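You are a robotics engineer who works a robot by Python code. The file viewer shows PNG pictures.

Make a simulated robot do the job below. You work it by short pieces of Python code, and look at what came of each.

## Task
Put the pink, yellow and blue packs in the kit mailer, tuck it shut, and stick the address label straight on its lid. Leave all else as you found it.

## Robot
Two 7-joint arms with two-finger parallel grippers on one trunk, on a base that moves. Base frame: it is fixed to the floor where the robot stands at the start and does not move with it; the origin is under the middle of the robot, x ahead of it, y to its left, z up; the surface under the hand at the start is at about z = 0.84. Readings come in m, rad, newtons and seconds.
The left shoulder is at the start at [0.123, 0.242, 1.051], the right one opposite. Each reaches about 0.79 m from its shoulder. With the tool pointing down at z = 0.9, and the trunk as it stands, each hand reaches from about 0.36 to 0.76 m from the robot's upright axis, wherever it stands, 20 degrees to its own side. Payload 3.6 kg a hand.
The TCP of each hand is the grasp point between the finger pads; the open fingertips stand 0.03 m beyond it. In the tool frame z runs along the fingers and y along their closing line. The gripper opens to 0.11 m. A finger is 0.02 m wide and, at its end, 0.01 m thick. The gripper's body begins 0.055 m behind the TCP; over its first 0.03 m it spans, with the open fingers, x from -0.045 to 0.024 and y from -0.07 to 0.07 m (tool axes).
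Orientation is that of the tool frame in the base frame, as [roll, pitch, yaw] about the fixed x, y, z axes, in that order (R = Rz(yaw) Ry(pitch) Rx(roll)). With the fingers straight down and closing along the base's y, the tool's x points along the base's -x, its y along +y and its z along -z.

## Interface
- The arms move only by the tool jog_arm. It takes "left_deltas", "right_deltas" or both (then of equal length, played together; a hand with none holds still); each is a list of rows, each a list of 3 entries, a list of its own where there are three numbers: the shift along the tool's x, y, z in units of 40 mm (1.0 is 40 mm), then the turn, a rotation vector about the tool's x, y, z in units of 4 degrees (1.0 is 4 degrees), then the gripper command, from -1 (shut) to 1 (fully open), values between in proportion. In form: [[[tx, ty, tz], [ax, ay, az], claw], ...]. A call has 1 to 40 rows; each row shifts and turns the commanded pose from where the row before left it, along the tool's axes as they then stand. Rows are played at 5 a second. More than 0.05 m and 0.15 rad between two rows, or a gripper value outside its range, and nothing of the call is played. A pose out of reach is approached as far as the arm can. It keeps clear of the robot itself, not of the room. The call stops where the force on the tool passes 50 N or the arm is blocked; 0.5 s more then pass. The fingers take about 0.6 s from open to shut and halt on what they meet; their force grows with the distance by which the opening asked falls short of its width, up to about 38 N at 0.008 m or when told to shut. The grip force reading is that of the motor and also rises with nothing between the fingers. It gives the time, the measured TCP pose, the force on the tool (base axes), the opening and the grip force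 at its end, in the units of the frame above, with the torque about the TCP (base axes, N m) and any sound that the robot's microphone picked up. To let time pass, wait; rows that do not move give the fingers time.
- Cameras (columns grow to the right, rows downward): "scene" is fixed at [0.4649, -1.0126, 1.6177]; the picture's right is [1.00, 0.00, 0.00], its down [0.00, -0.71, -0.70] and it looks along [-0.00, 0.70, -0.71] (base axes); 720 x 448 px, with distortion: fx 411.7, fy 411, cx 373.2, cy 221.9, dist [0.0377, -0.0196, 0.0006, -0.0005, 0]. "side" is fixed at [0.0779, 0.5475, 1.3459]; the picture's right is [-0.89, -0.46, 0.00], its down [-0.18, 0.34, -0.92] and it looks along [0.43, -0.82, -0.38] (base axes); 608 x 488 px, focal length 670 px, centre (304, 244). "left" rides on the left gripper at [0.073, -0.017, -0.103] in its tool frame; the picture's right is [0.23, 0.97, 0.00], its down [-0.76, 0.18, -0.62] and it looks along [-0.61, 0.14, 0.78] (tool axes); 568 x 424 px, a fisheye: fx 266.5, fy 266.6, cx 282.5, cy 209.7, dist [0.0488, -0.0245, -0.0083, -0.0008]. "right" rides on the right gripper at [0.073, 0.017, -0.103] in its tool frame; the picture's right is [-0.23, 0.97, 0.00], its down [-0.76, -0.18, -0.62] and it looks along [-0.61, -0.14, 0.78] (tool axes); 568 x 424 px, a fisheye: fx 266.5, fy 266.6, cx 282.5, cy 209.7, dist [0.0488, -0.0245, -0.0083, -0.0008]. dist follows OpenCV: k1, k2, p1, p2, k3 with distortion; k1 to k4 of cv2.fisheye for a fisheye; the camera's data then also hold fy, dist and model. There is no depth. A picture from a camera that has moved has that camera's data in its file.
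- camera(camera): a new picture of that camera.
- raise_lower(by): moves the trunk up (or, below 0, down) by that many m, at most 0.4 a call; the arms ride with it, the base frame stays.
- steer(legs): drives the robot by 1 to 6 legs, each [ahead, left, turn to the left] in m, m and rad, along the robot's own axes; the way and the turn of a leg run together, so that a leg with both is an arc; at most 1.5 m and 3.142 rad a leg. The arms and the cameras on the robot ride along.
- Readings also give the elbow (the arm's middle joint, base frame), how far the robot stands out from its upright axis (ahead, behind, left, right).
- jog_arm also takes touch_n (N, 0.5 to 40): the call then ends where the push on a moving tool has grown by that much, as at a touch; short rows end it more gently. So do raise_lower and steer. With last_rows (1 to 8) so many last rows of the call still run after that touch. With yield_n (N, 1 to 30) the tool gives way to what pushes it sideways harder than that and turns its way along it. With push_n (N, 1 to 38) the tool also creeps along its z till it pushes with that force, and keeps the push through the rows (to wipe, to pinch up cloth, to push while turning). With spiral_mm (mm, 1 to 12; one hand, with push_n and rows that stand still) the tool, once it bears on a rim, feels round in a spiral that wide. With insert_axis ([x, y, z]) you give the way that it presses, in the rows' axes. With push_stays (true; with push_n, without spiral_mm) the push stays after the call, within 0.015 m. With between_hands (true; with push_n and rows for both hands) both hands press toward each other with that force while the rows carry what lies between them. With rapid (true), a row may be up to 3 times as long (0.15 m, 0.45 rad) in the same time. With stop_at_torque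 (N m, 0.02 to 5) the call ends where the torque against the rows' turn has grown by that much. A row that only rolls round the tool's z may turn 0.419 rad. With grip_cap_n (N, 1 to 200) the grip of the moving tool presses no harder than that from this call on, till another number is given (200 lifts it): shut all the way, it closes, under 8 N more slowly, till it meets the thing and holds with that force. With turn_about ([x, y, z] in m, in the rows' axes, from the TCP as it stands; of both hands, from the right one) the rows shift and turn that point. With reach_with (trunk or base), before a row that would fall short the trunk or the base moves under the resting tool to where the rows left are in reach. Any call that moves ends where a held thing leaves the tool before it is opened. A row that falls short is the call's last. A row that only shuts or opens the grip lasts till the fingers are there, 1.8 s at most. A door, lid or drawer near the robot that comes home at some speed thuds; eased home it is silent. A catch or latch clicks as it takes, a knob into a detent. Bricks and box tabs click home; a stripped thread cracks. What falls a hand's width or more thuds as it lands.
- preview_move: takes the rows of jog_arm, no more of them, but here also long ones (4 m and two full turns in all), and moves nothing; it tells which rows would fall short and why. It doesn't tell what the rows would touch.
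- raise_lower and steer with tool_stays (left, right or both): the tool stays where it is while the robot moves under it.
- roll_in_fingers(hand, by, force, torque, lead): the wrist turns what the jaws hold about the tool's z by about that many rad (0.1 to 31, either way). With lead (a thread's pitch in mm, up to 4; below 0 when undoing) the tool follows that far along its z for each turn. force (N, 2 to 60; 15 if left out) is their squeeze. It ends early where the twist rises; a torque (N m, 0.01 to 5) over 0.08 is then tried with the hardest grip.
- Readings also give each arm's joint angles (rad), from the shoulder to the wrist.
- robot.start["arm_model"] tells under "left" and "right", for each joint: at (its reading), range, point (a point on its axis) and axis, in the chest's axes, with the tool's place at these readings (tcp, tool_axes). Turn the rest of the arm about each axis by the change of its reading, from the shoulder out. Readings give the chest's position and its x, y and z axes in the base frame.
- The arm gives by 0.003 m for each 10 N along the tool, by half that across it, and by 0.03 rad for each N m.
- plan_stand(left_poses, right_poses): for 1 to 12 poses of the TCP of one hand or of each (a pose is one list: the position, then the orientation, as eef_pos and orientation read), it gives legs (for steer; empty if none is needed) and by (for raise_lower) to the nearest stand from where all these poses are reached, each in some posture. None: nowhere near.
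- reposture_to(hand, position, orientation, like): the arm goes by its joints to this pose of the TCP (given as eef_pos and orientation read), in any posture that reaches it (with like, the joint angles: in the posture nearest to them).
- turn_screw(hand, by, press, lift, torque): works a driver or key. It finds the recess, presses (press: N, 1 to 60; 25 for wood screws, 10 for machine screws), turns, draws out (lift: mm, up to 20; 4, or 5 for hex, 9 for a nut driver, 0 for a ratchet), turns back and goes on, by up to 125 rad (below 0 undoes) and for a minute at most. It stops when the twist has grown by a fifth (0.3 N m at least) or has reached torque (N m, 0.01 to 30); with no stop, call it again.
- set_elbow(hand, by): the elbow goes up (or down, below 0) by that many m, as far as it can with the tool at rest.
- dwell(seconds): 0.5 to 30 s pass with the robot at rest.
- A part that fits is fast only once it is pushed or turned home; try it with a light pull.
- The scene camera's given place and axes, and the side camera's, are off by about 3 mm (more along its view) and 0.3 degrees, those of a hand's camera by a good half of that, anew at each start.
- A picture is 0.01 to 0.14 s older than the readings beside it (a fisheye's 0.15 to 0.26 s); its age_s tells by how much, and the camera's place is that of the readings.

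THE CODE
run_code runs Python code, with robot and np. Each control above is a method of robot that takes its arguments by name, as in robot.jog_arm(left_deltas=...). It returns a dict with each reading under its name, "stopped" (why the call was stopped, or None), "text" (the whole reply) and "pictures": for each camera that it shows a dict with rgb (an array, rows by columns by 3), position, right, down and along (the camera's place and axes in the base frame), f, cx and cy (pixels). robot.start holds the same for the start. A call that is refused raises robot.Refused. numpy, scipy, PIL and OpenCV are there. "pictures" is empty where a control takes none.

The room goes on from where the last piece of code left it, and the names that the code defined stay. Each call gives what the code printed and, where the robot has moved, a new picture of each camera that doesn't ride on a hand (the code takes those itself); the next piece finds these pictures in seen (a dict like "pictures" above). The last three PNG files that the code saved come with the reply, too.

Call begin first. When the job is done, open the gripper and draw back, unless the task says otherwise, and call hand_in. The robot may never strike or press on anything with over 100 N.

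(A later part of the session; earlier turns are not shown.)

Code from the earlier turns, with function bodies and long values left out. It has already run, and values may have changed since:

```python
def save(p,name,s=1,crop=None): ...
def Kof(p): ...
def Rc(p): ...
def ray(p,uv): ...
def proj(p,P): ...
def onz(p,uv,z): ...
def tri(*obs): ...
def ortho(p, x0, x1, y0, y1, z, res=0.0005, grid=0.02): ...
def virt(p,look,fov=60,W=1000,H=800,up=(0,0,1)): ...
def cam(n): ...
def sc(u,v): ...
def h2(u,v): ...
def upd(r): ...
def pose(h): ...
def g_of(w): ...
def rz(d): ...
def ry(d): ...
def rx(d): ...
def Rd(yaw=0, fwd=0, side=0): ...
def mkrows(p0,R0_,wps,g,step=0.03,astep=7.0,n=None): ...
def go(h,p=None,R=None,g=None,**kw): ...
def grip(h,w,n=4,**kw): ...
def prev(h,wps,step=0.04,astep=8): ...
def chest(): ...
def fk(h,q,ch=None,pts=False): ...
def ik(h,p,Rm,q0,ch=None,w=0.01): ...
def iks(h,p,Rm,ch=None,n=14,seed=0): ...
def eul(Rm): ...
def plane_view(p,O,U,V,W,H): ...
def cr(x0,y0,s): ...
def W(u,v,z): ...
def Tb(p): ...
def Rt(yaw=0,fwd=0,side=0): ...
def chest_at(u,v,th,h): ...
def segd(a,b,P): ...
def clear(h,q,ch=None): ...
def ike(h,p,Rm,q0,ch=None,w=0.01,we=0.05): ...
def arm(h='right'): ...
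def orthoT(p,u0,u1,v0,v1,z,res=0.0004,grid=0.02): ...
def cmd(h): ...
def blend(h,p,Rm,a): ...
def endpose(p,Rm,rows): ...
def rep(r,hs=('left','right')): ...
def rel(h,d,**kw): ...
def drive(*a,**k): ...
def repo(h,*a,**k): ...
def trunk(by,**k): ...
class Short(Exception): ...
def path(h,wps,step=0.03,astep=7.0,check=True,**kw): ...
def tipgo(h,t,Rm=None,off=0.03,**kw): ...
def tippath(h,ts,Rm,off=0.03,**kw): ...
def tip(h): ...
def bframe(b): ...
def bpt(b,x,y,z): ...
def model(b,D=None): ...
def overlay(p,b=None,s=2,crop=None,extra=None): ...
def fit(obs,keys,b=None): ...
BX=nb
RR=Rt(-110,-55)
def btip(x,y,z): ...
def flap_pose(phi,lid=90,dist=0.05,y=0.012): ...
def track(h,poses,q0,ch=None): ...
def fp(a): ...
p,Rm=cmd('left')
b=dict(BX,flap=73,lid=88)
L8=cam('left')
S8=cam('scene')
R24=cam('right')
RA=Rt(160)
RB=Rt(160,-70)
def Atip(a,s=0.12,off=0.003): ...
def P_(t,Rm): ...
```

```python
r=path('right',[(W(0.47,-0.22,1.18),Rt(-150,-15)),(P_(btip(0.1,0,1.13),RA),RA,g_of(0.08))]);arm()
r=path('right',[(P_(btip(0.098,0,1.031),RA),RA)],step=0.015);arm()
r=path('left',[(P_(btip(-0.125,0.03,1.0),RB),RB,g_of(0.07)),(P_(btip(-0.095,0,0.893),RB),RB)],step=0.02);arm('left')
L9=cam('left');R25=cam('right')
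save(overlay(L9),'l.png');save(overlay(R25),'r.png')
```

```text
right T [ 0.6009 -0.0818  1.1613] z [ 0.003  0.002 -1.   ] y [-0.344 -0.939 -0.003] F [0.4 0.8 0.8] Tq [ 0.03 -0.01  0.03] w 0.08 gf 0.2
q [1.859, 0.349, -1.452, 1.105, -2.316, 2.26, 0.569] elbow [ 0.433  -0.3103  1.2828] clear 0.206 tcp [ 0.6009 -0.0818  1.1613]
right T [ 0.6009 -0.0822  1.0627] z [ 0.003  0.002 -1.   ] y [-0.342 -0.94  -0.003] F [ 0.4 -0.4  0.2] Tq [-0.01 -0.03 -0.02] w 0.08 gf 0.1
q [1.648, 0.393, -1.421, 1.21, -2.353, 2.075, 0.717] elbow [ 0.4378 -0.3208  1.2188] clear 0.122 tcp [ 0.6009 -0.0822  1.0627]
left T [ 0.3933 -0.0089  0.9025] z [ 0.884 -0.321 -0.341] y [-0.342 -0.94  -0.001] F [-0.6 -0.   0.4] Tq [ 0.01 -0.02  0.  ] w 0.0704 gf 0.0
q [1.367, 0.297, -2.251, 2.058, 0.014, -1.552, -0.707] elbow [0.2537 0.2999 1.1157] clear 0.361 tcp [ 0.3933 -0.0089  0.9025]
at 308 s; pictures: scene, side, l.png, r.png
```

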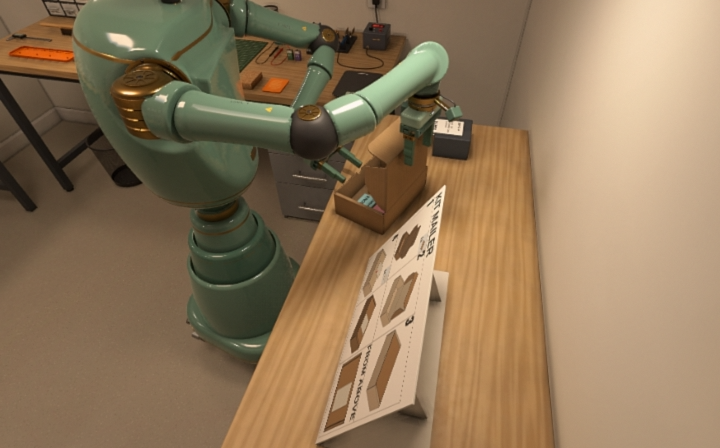

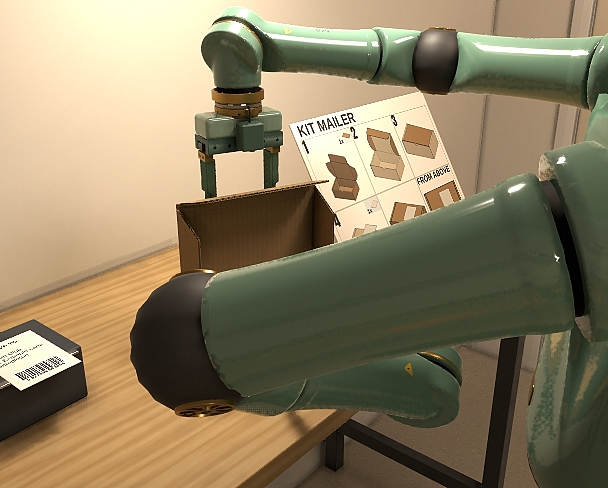

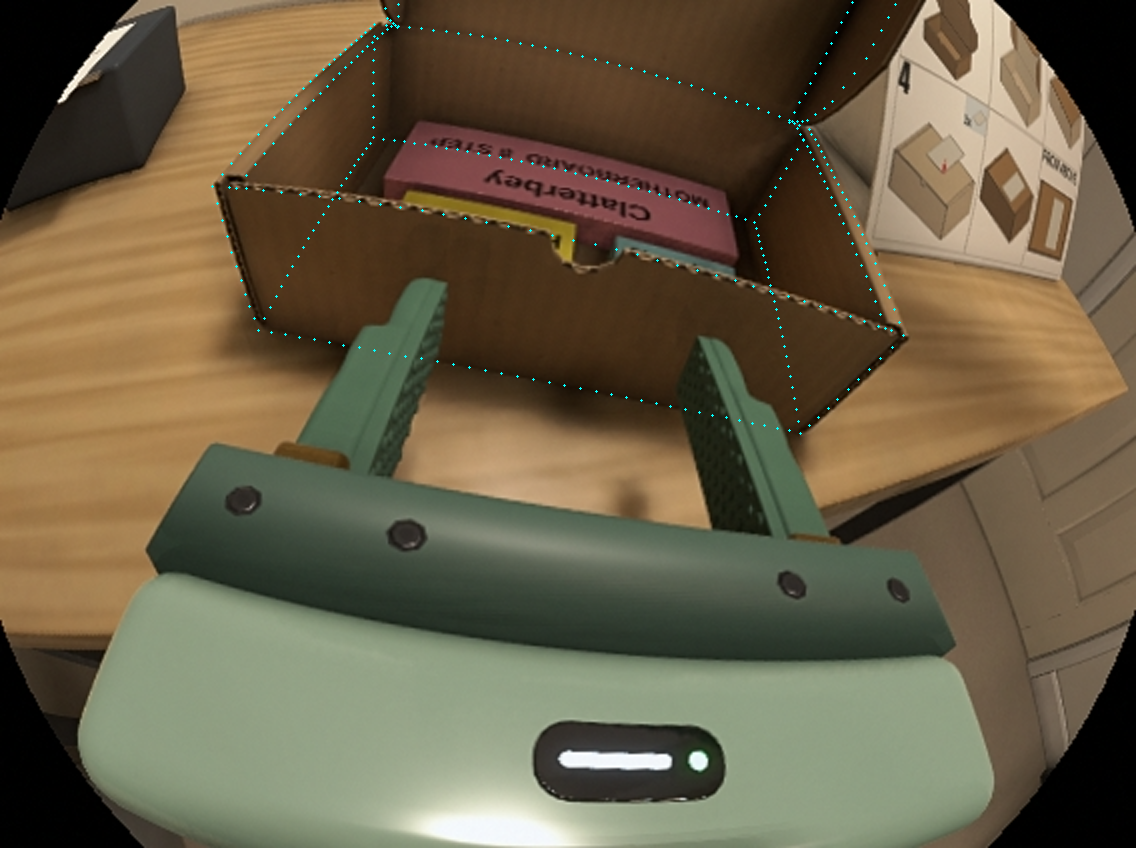

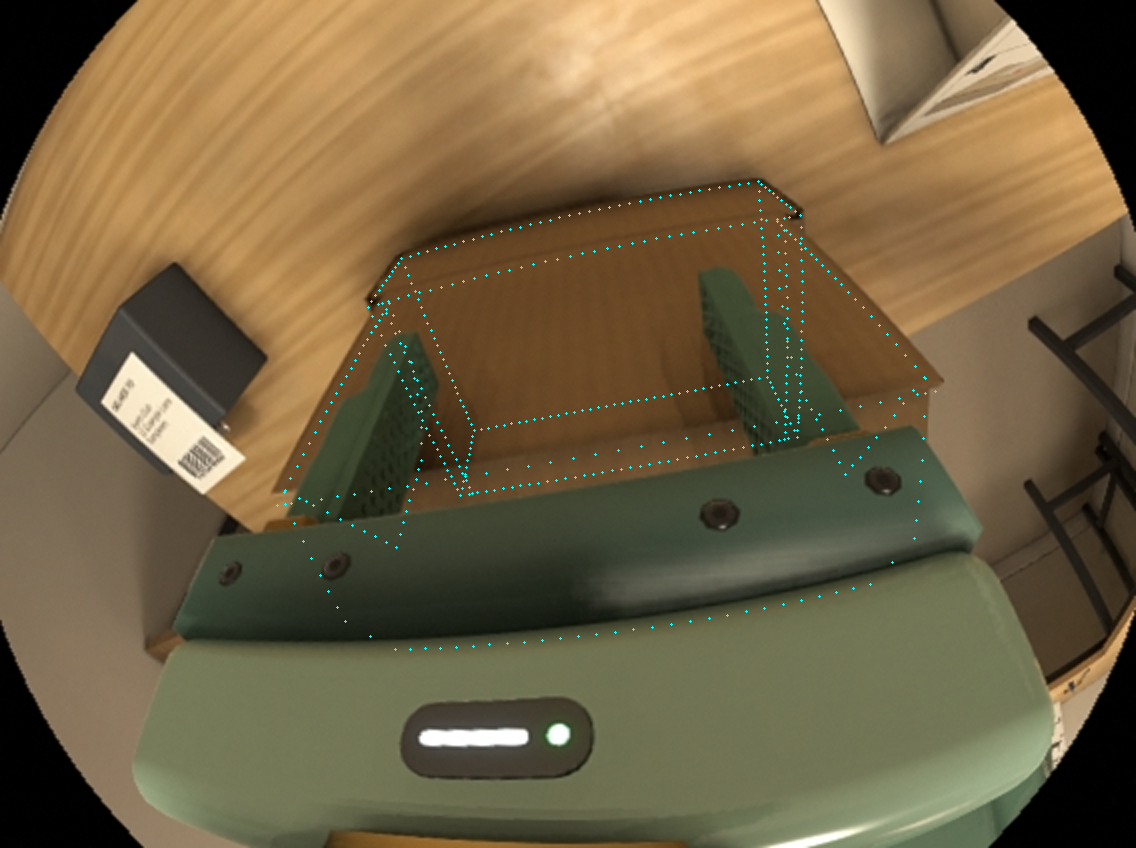

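```python
r=go('left',P_(btip(-0.079,0,0.893),RB),RB,step=0.005)
r=path('right',[(P_(Atip(a),RA),RA) for a in range(90,54,-5)],step=0.006,hold=3,touch_n=8);arm()
b=dict(BX,lid=55)
save(overlay(cam('left'),b),'l.png');save(overlay(cam('right'),b),'r.png')
```

```text
left T [ 0.4085 -0.0133  0.9048] z [ 0.883 -0.323 -0.341] y [-0.343 -0.939 -0.   ] F [-0.1  1.4 -0.5] Tq [0.   0.   0.03] w 0.0704 gf 0.0
right T [ 0.5269 -0.0552  1.0414] z [ 0.003  0.002 -1.   ] y [-0.342 -0.94  -0.003] F [0.8 0.4 0.1] Tq [-0.03 -0.04  0.01] w 0.08 gf 0.0
  | left_mean force: [-0.81, 0.69, -0.83]
  | right_mean force: [1.33, -1.08, 0.88]
q [1.571, 0.419, -1.396, 1.525, -2.391, 2.087, 0.991] elbow [ 0.4342 -0.3317  1.2005] clear 0.124 tcp [ 0.5269 -0.0552  1.0414]
at 313 s; pictures: scene, side, l.png, r.png
```

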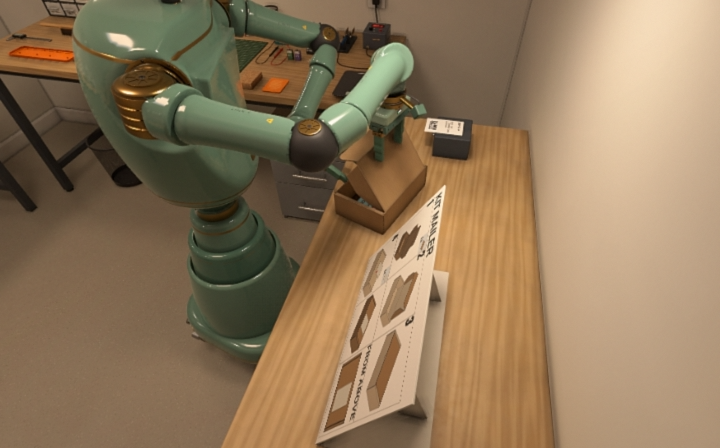

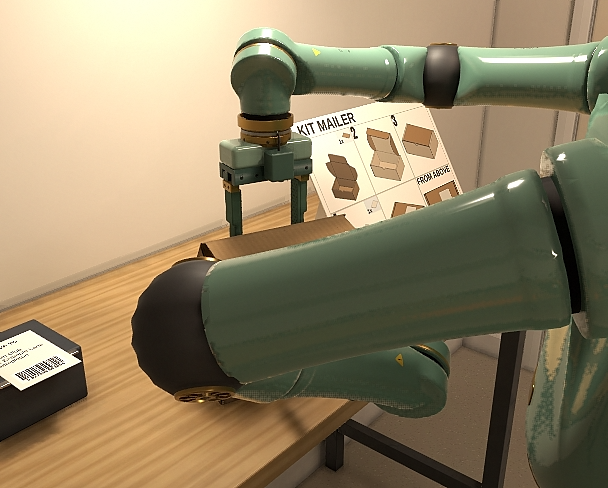

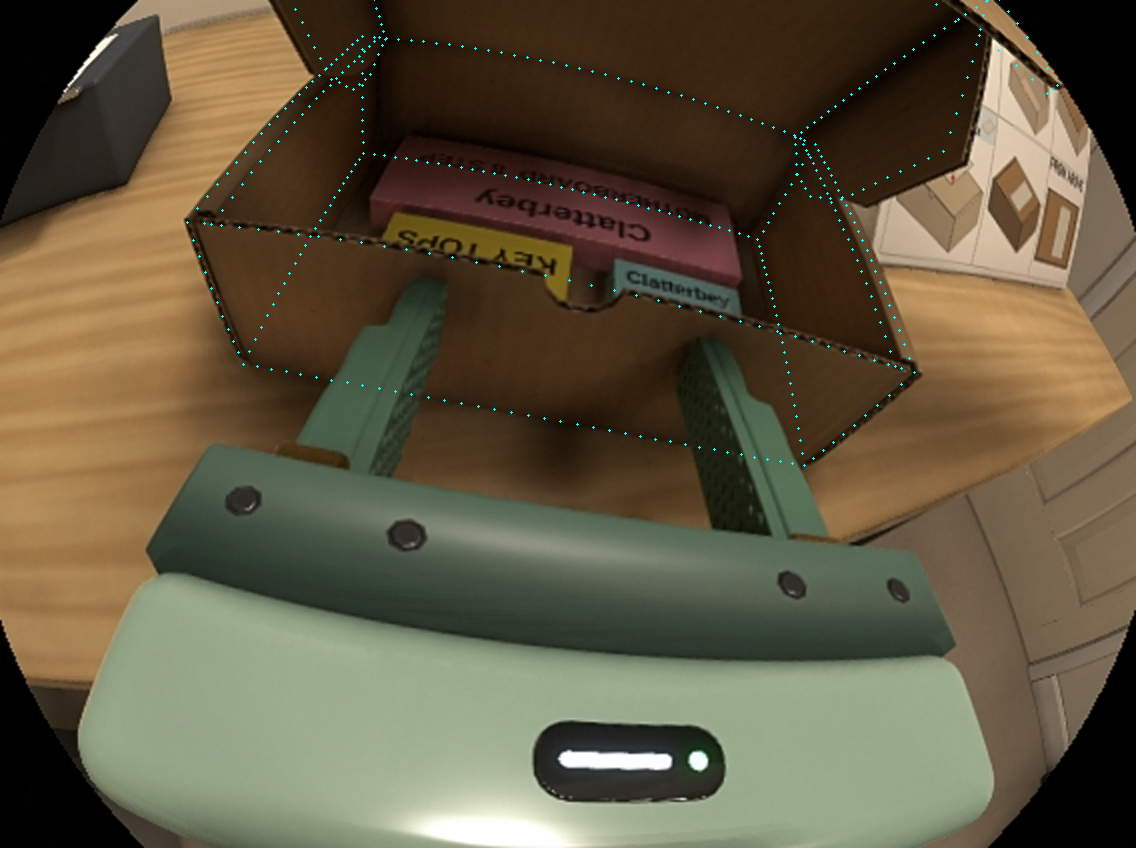

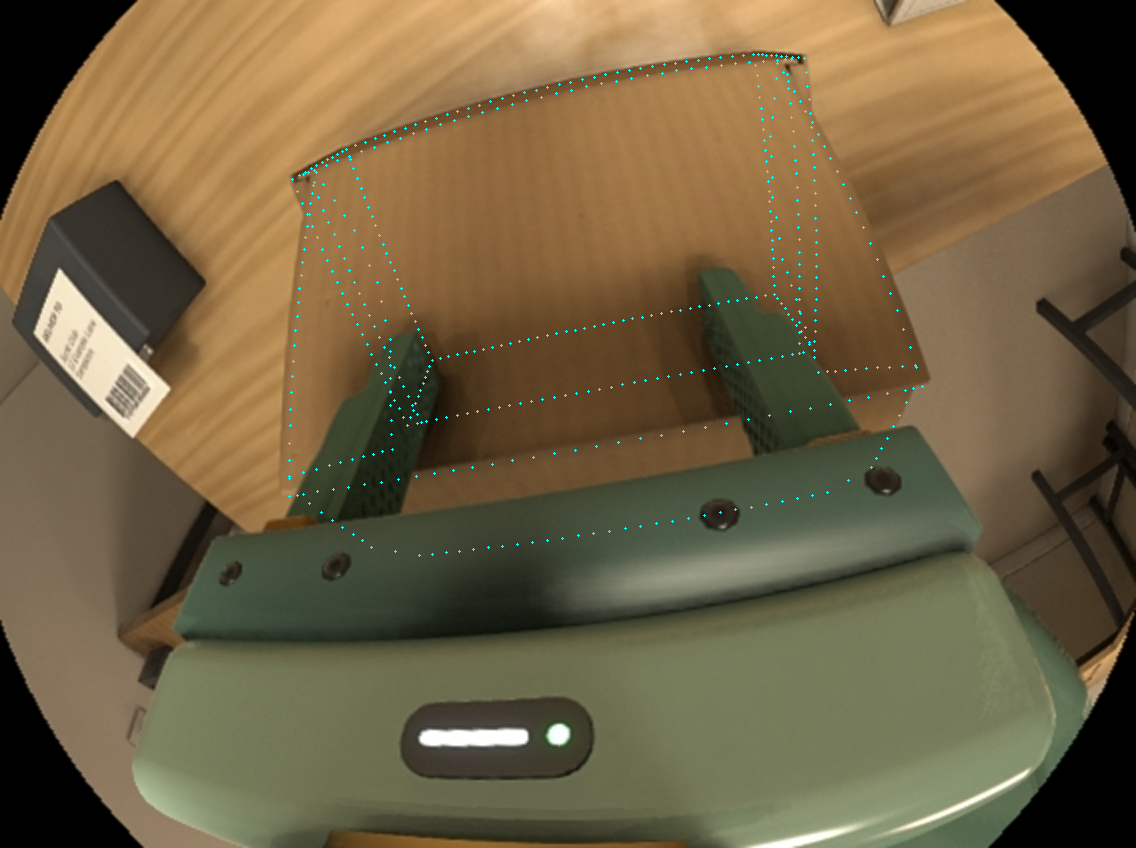

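```python
r=path('right',[(P_(Atip(a),RA),RA) for a in (50,45,40,37,34)],step=0.005,hold=3,touch_n=5);arm()
b=dict(BX,lid=34)
L10=cam('left');R26=cam('right');S10=cam('scene')
save(overlay(L10,b),'l.png');save(overlay(R26,b),'r.png');save(overlay(S10,b,s=6,crop=(310,120,440,250)),'s.png')
```

```text
right T [ 0.4962 -0.0443  1.0111] z [-0.004 -0.    -1.   ] y [-0.344 -0.939  0.002] F [ 2.3 -0.6  0.8] Tq [-0.02 -0.06 -0.01] w 0.08 gf 0.0
  | left_mean force: [-1.36, 0.81, 0.29]
  | right_mean force: [1.59, -0.78, 0.99]
q [1.485, 0.405, -1.384, 1.618, -2.449, 2.079, 1.091] elbow [ 0.431  -0.3265  1.1743] clear 0.120 tcp [ 0.4962 -0.0443  1.0111]
at 317 s; pictures: scene, side, l.png, r.png, s.png
```

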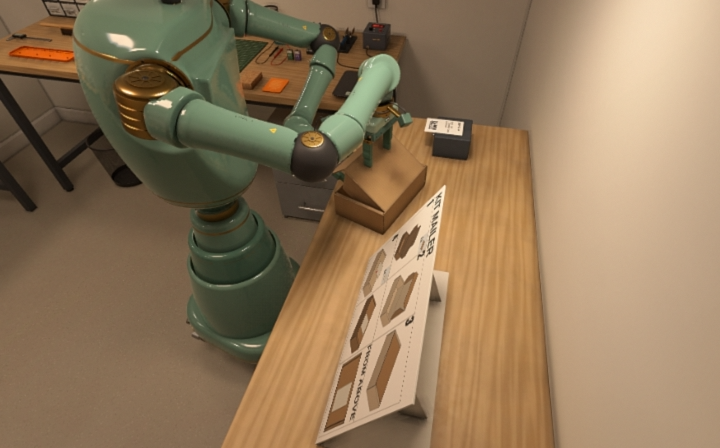

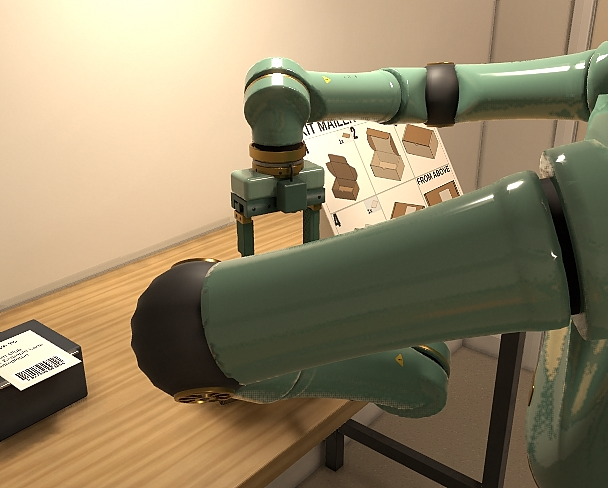

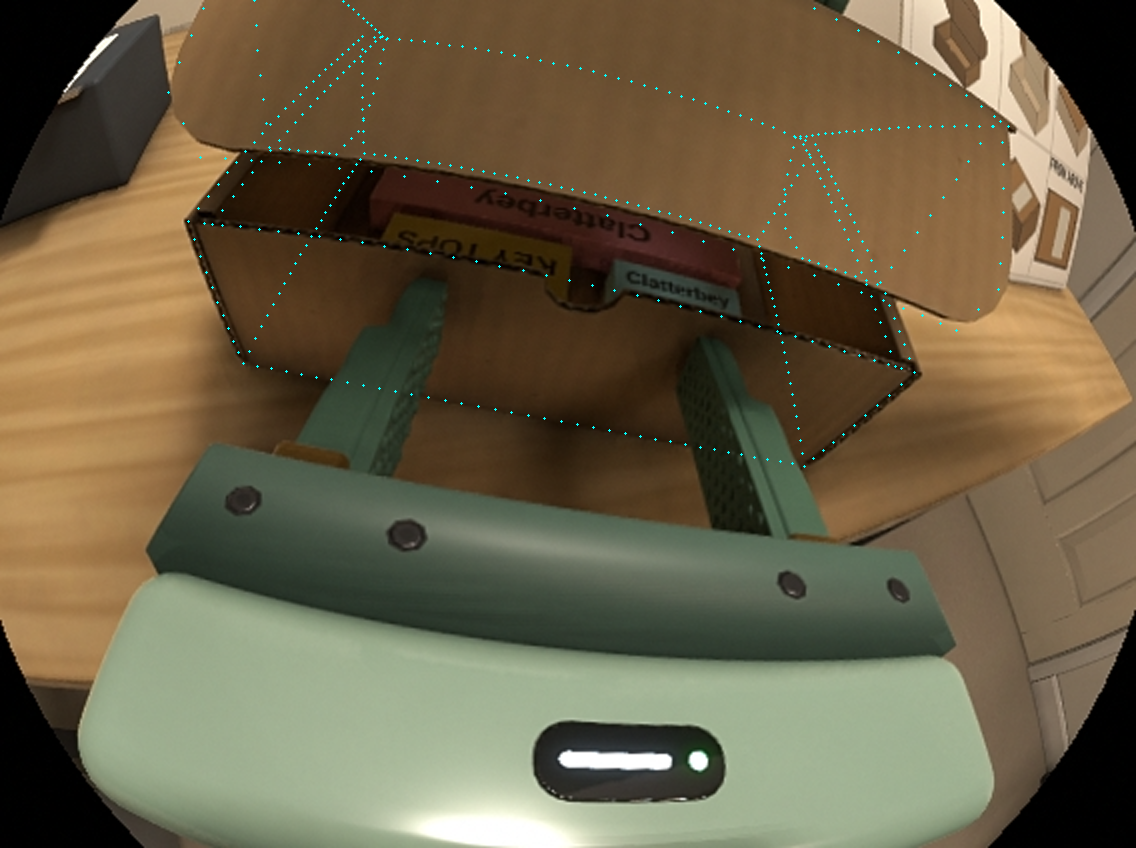

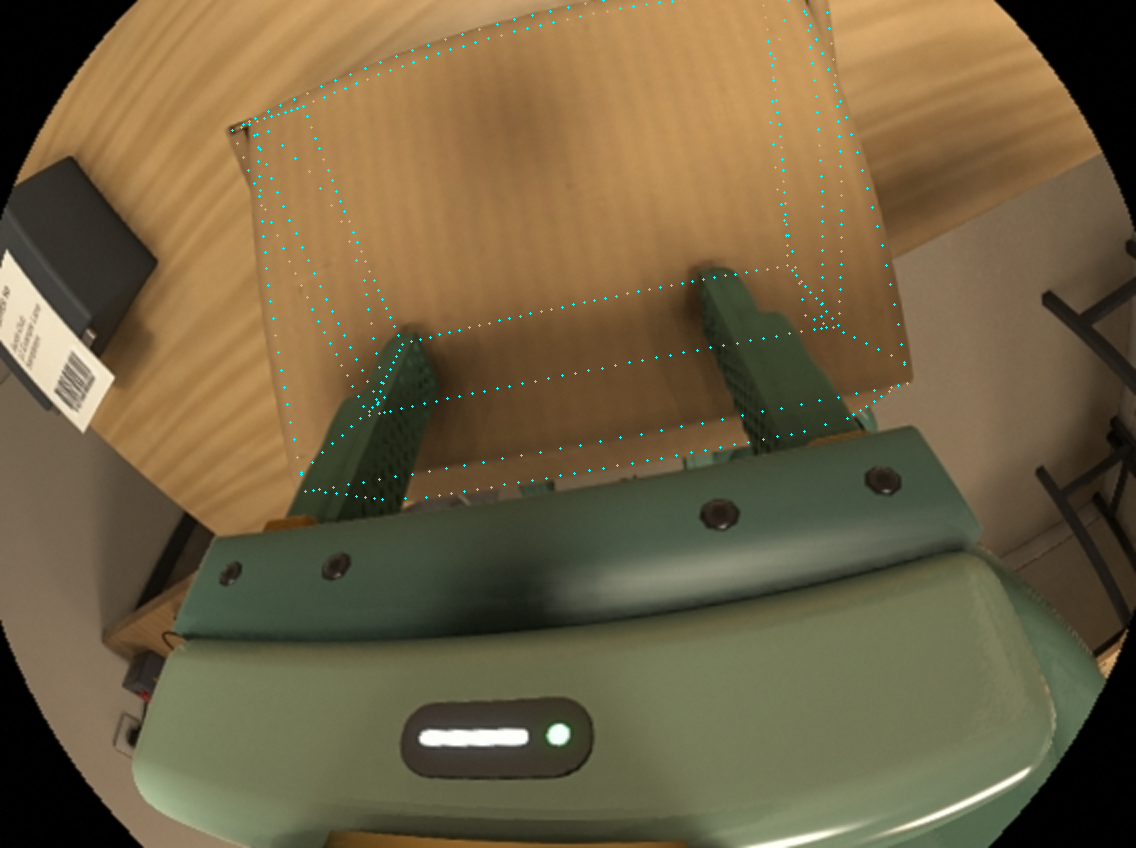

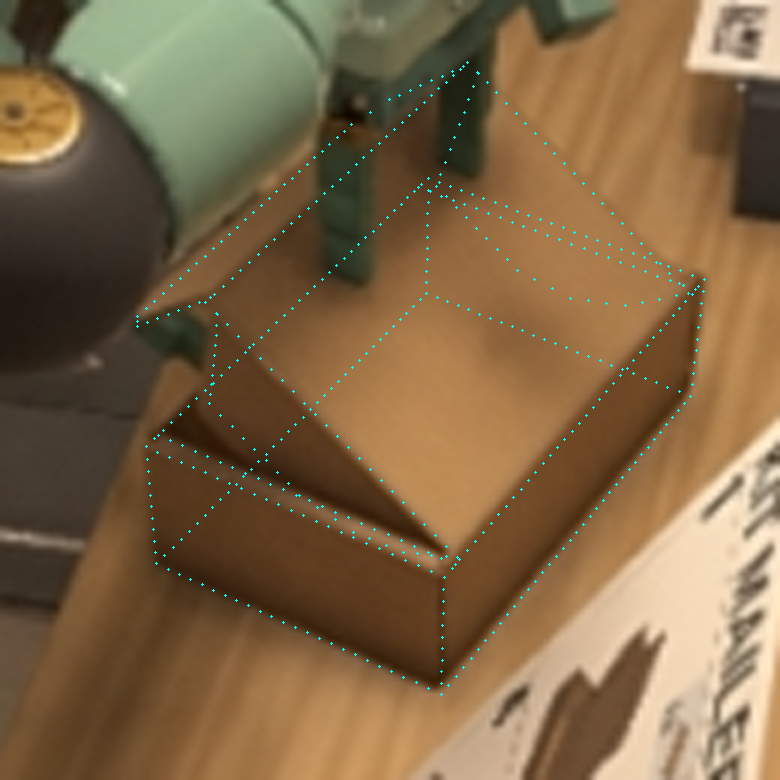

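```python
r=path('right',[(P_(Atip(31),RA),RA)],step=0.004)
def Btip(a,phi,r=0.045):
    th=np.radians(phi-a);a=np.radians(a)
    return btip(0.0735-0.146*np.cos(a)-r*np.cos(th)-0.002*np.sin(th)+0.0034,0,0.911+0.146*np.sin(a)-r*np.sin(th)+0.002*np.cos(th)+0.0094)
r=tippath('left',[btip(-0.12,0,0.895),btip(-0.122,0,0.975),btip(-0.1,0,0.977)],RB,step=0.015)
La=cam('left')
r=tippath('left',[Btip(31,p) for p in(73,82,90,98,106)],RB,step=0.004,hold=3,touch_n=8)
b=dict(BX,lid=31,flap=106)
L11=cam('left');S11=cam('scene')
save(overlay(La,dict(BX,lid=31)),'la.png');save(overlay(L11,b),'l.png');save(overlay(S11,b,s=6,crop=(310,120,440,250)),'s.png')
```

```text
right T [ 0.4925 -0.0448  1.0054] z [-0.004  0.002 -1.   ] y [-0.344 -0.939 -0.001] F [1.  0.2 3. ] Tq [ 0.01 -0.03  0.01] w 0.0799 gf 0.0
left T [ 0.3887 -0.0063  0.9874] z [ 0.883 -0.321 -0.342] y [-0.342 -0.94  -0.001] F [ 0.3 -0.4 -0.3] Tq [-0.01  0.04  0.03] w 0.0704 gf 0.1
left T [ 0.4245 -0.0201  0.963 ] z [ 0.883 -0.322 -0.341] y [-0.343 -0.94   0.   ] F [-1.7 -0.1  0.5] Tq [-0.02 -0.04 -0.02] w 0.0703 gf 0.0
  | left_mean force: [-1.55, 0.72, 0.54]
  | right_mean force: [0.78, -0.75, 0.77]
at 324 s; pictures: scene, side, la.png, l.png, s.png
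```

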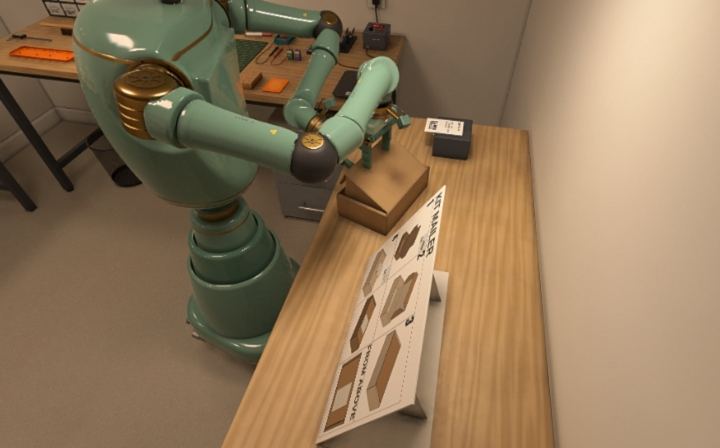

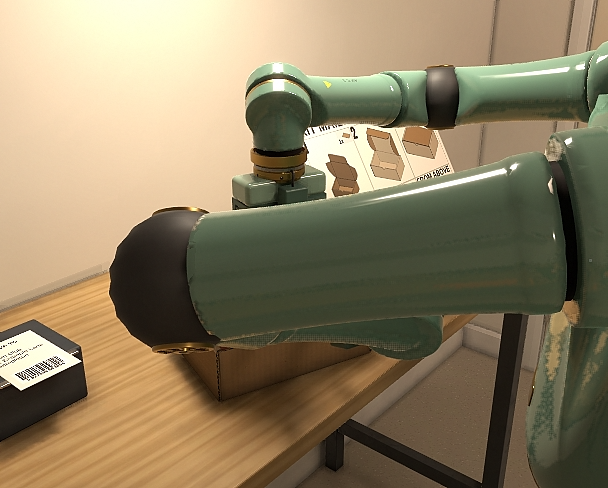

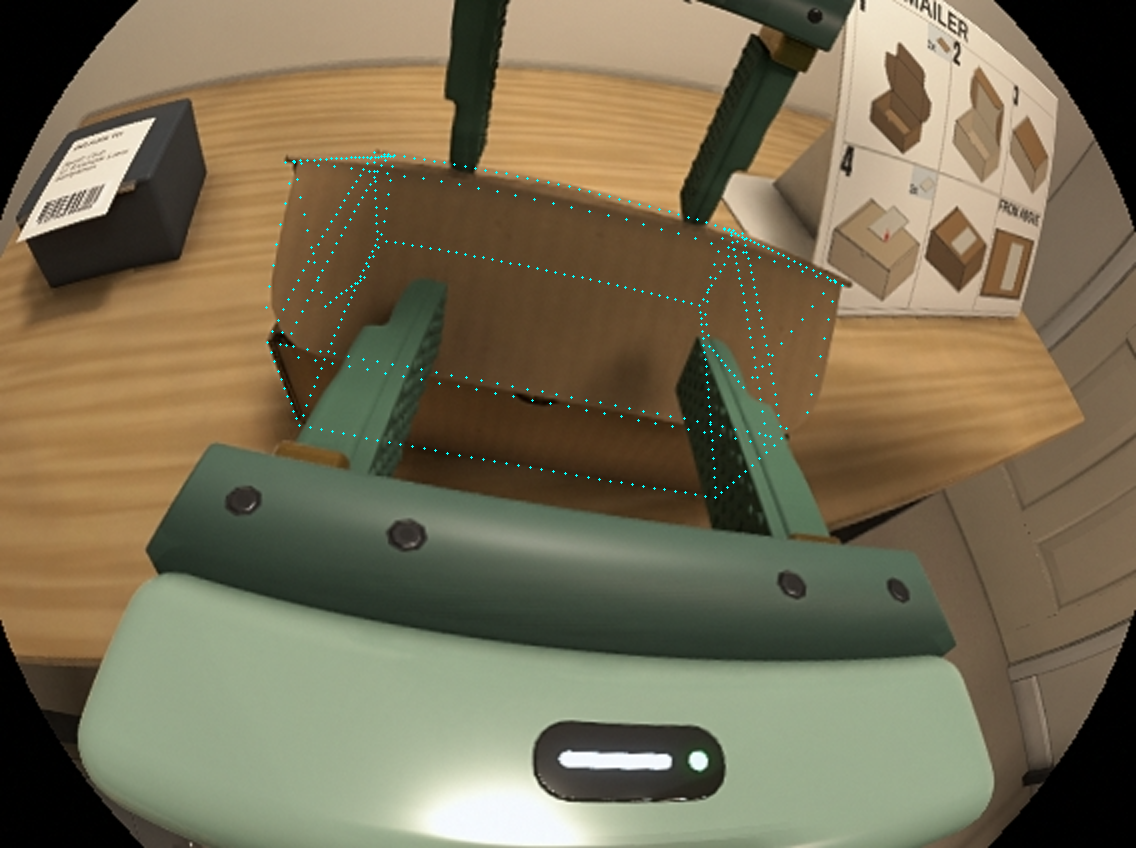

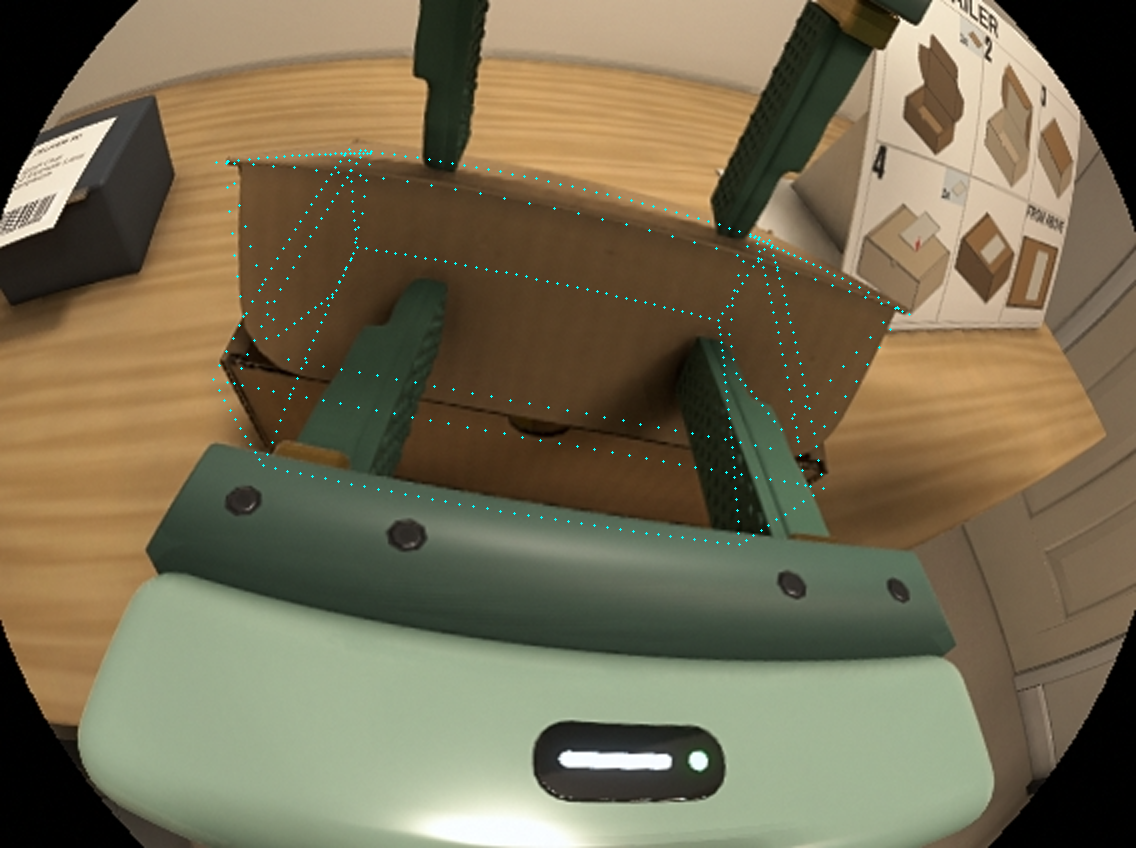

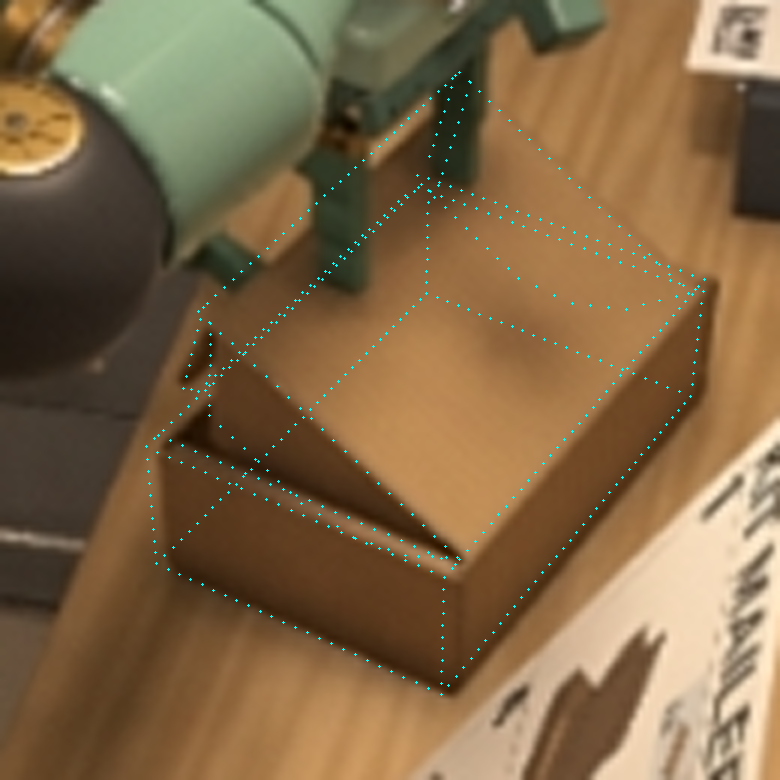

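```python
def gam(p,g=0.7): return (255*(np.asarray(p['rgb'])/255.)**g).astype(np.uint8)
save(gam(L11),'l.png',4,(95,55,470,270));save(gam(S11),'s.png',10,(320,150,420,245))
```

```text
at 324 s; pictures: l.png, s.png
```

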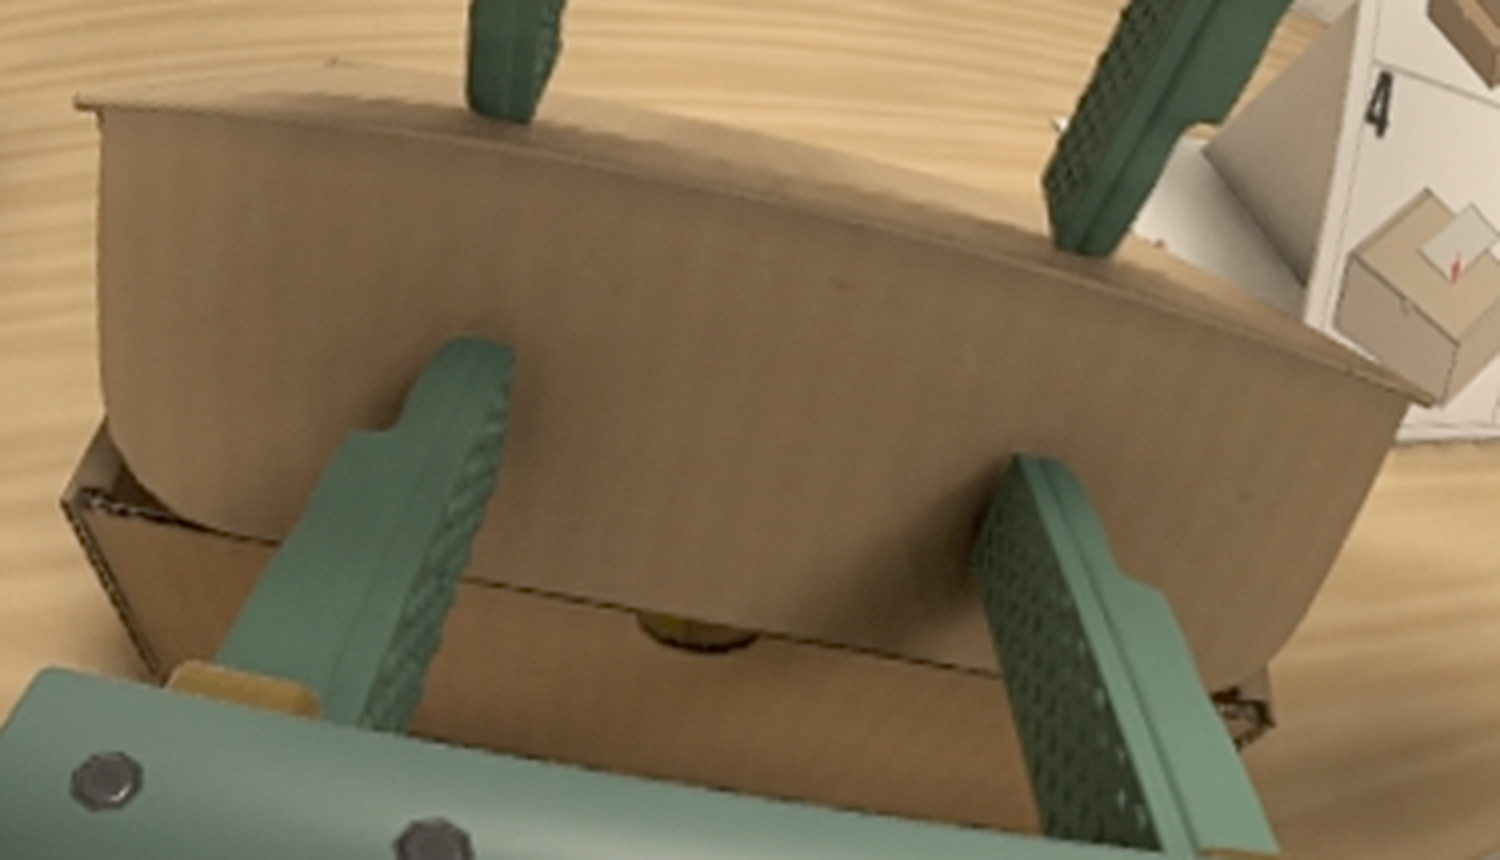

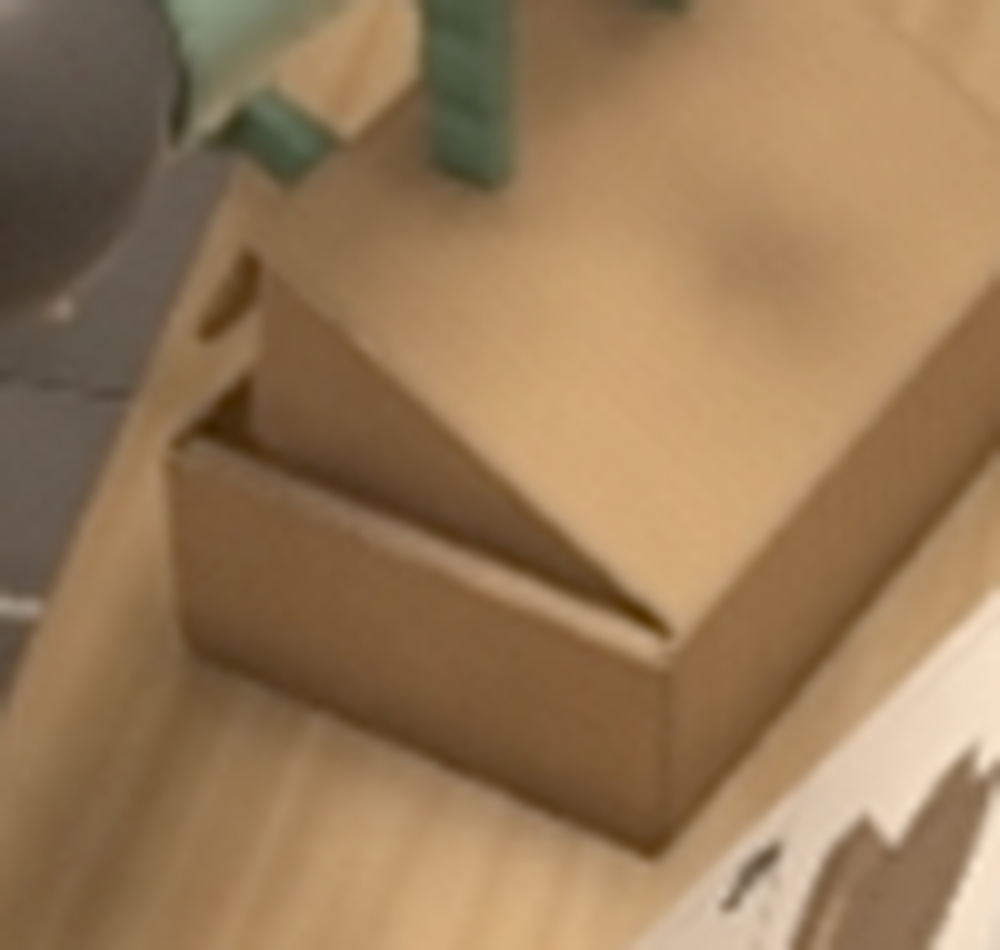

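```python
l4=cr(95,55,4);s10=cr(320,150,10)
b=fit([(L11,'FLt',l4(62,502)),(L11,'FRt',l4(1275,724)),(L11,'lidL',l4(78,103)),(L11,'lidR',l4(1438,402)),(L11,'fc',l4(700,622)),(S11,'BRb',s10(652,858)),(S11,'BRt',s10(670,660)),(S11,'FRt',s10(170,452))],['u','v','yaw','lid','flap'],dict(BX,lid=30,flap=100))
def inbox(b,P): o,Rb=bframe(b);return Rb.T@(P-o)
print(inbox(b,model(b)['fc']),inbox(b,model(b)['lidc']),'Btip',inbox(b,tip('left')),'Atip',inbox(b,tip('right')))
save(overlay(L11,b,s=4,crop=(95,55,470,270)),'l.png')
```

```text
{'u': 0.5159, 'v': -0.0534, 'yaw': -20.1473, 'lid': 29.5743, 'flap': 93.9288, 'wl': 99, 'wr': 100} [1.6 2.6 0.4 3.6 0.2 1.2 1.8 0.9]
[-0.082  -0.      0.0831] [-0.0535  0.      0.1426] Btip [-0.069  -0.0002  0.1128] Atip [-0.0251 -0.0005  0.1353]
at 324 s; pictures: l.png
```

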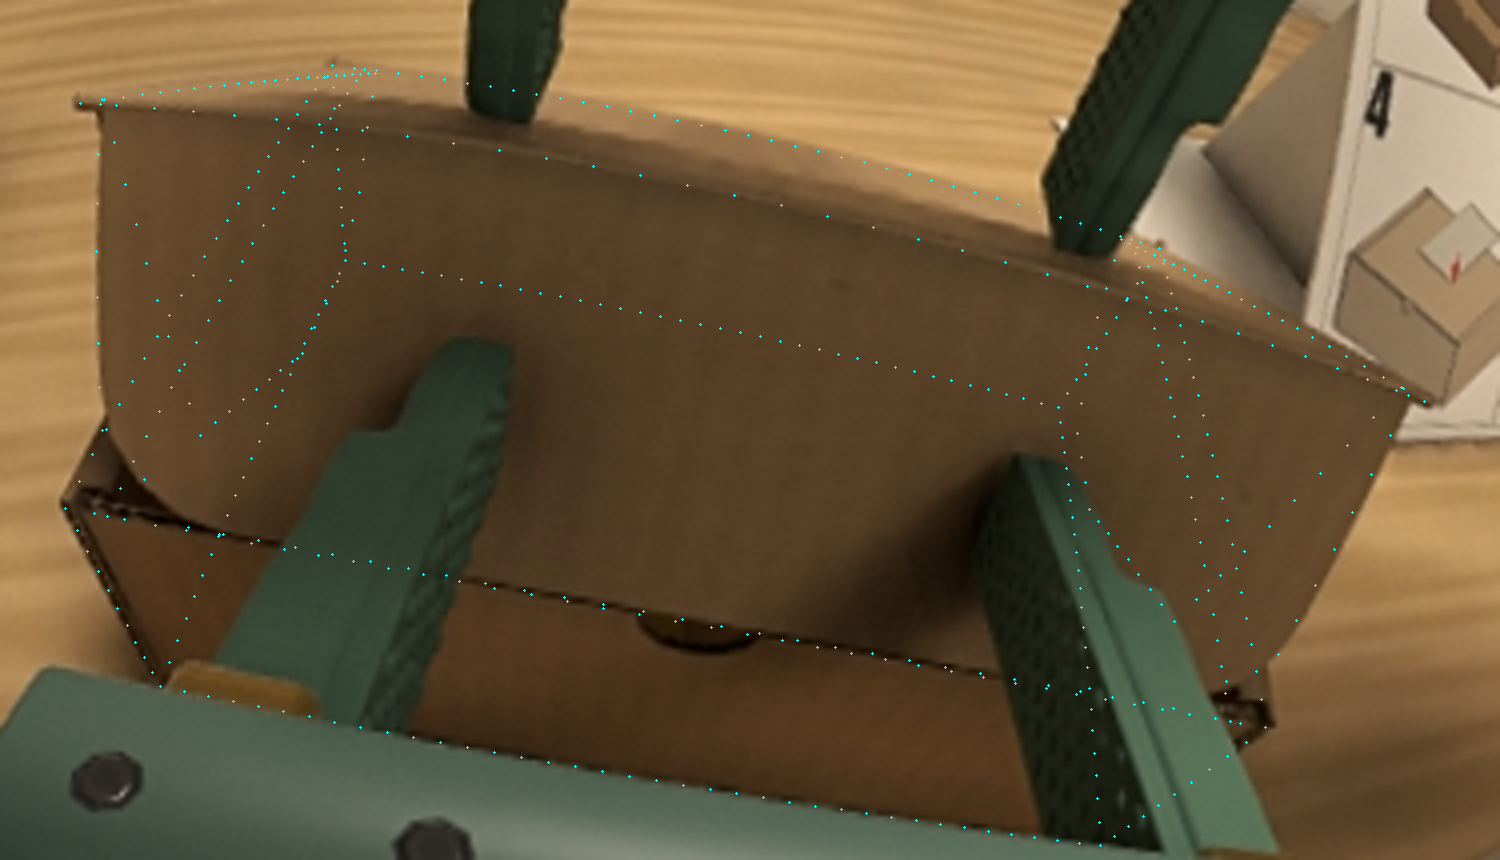

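```python
BX.update(u=b['u'],v=b['v'],yaw=-20.1,lid=30)
r=tippath('left',[Btip(30,p) for p in(88,80)]+[btip(-0.1,0,0.972)],RB,step=0.005)
r=path('right',[(P_(Atip(31,0.12),RA),RA),(P_(Atip(31,0.052),RA),RA)],step=0.005,hold=3,touch_n=8);arm()
L12=cam('left');S12=cam('scene');b=dict(BX,lid=31,flap=73)
save(overlay(L12,b,s=4,crop=(95,45,470,270)),'l.png');save(overlay(S12,b,s=6,crop=(310,120,440,250)),'s.png')
```

```text
left T [ 0.3958 -0.0102  0.9813] z [ 0.883 -0.321 -0.342] y [-0.342 -0.94  -0.001] F [0.9 0.8 0.2] Tq [ 0.02  0.01 -0.03] w 0.0704 gf 0.1
right T [ 0.5542 -0.0679  0.9684] z [-0.003  0.    -1.   ] y [-0.342 -0.94   0.001] F [ 0.5 -0.3  2.2] Tq [0.04 0.02 0.02] w 0.08 gf 0.1
  | left_mean force: [0.03, 0.11, -0.07]
  | right_mean force: [-0.06, 0.3, 3.31]
q [1.44, 0.41, -1.405, 1.391, -2.436, 1.95, 0.934] elbow [ 0.4296 -0.327   1.1598] clear 0.051 tcp [ 0.5542 -0.0679  0.9684]
at 330 s; pictures: scene, side, l.png, s.png
```

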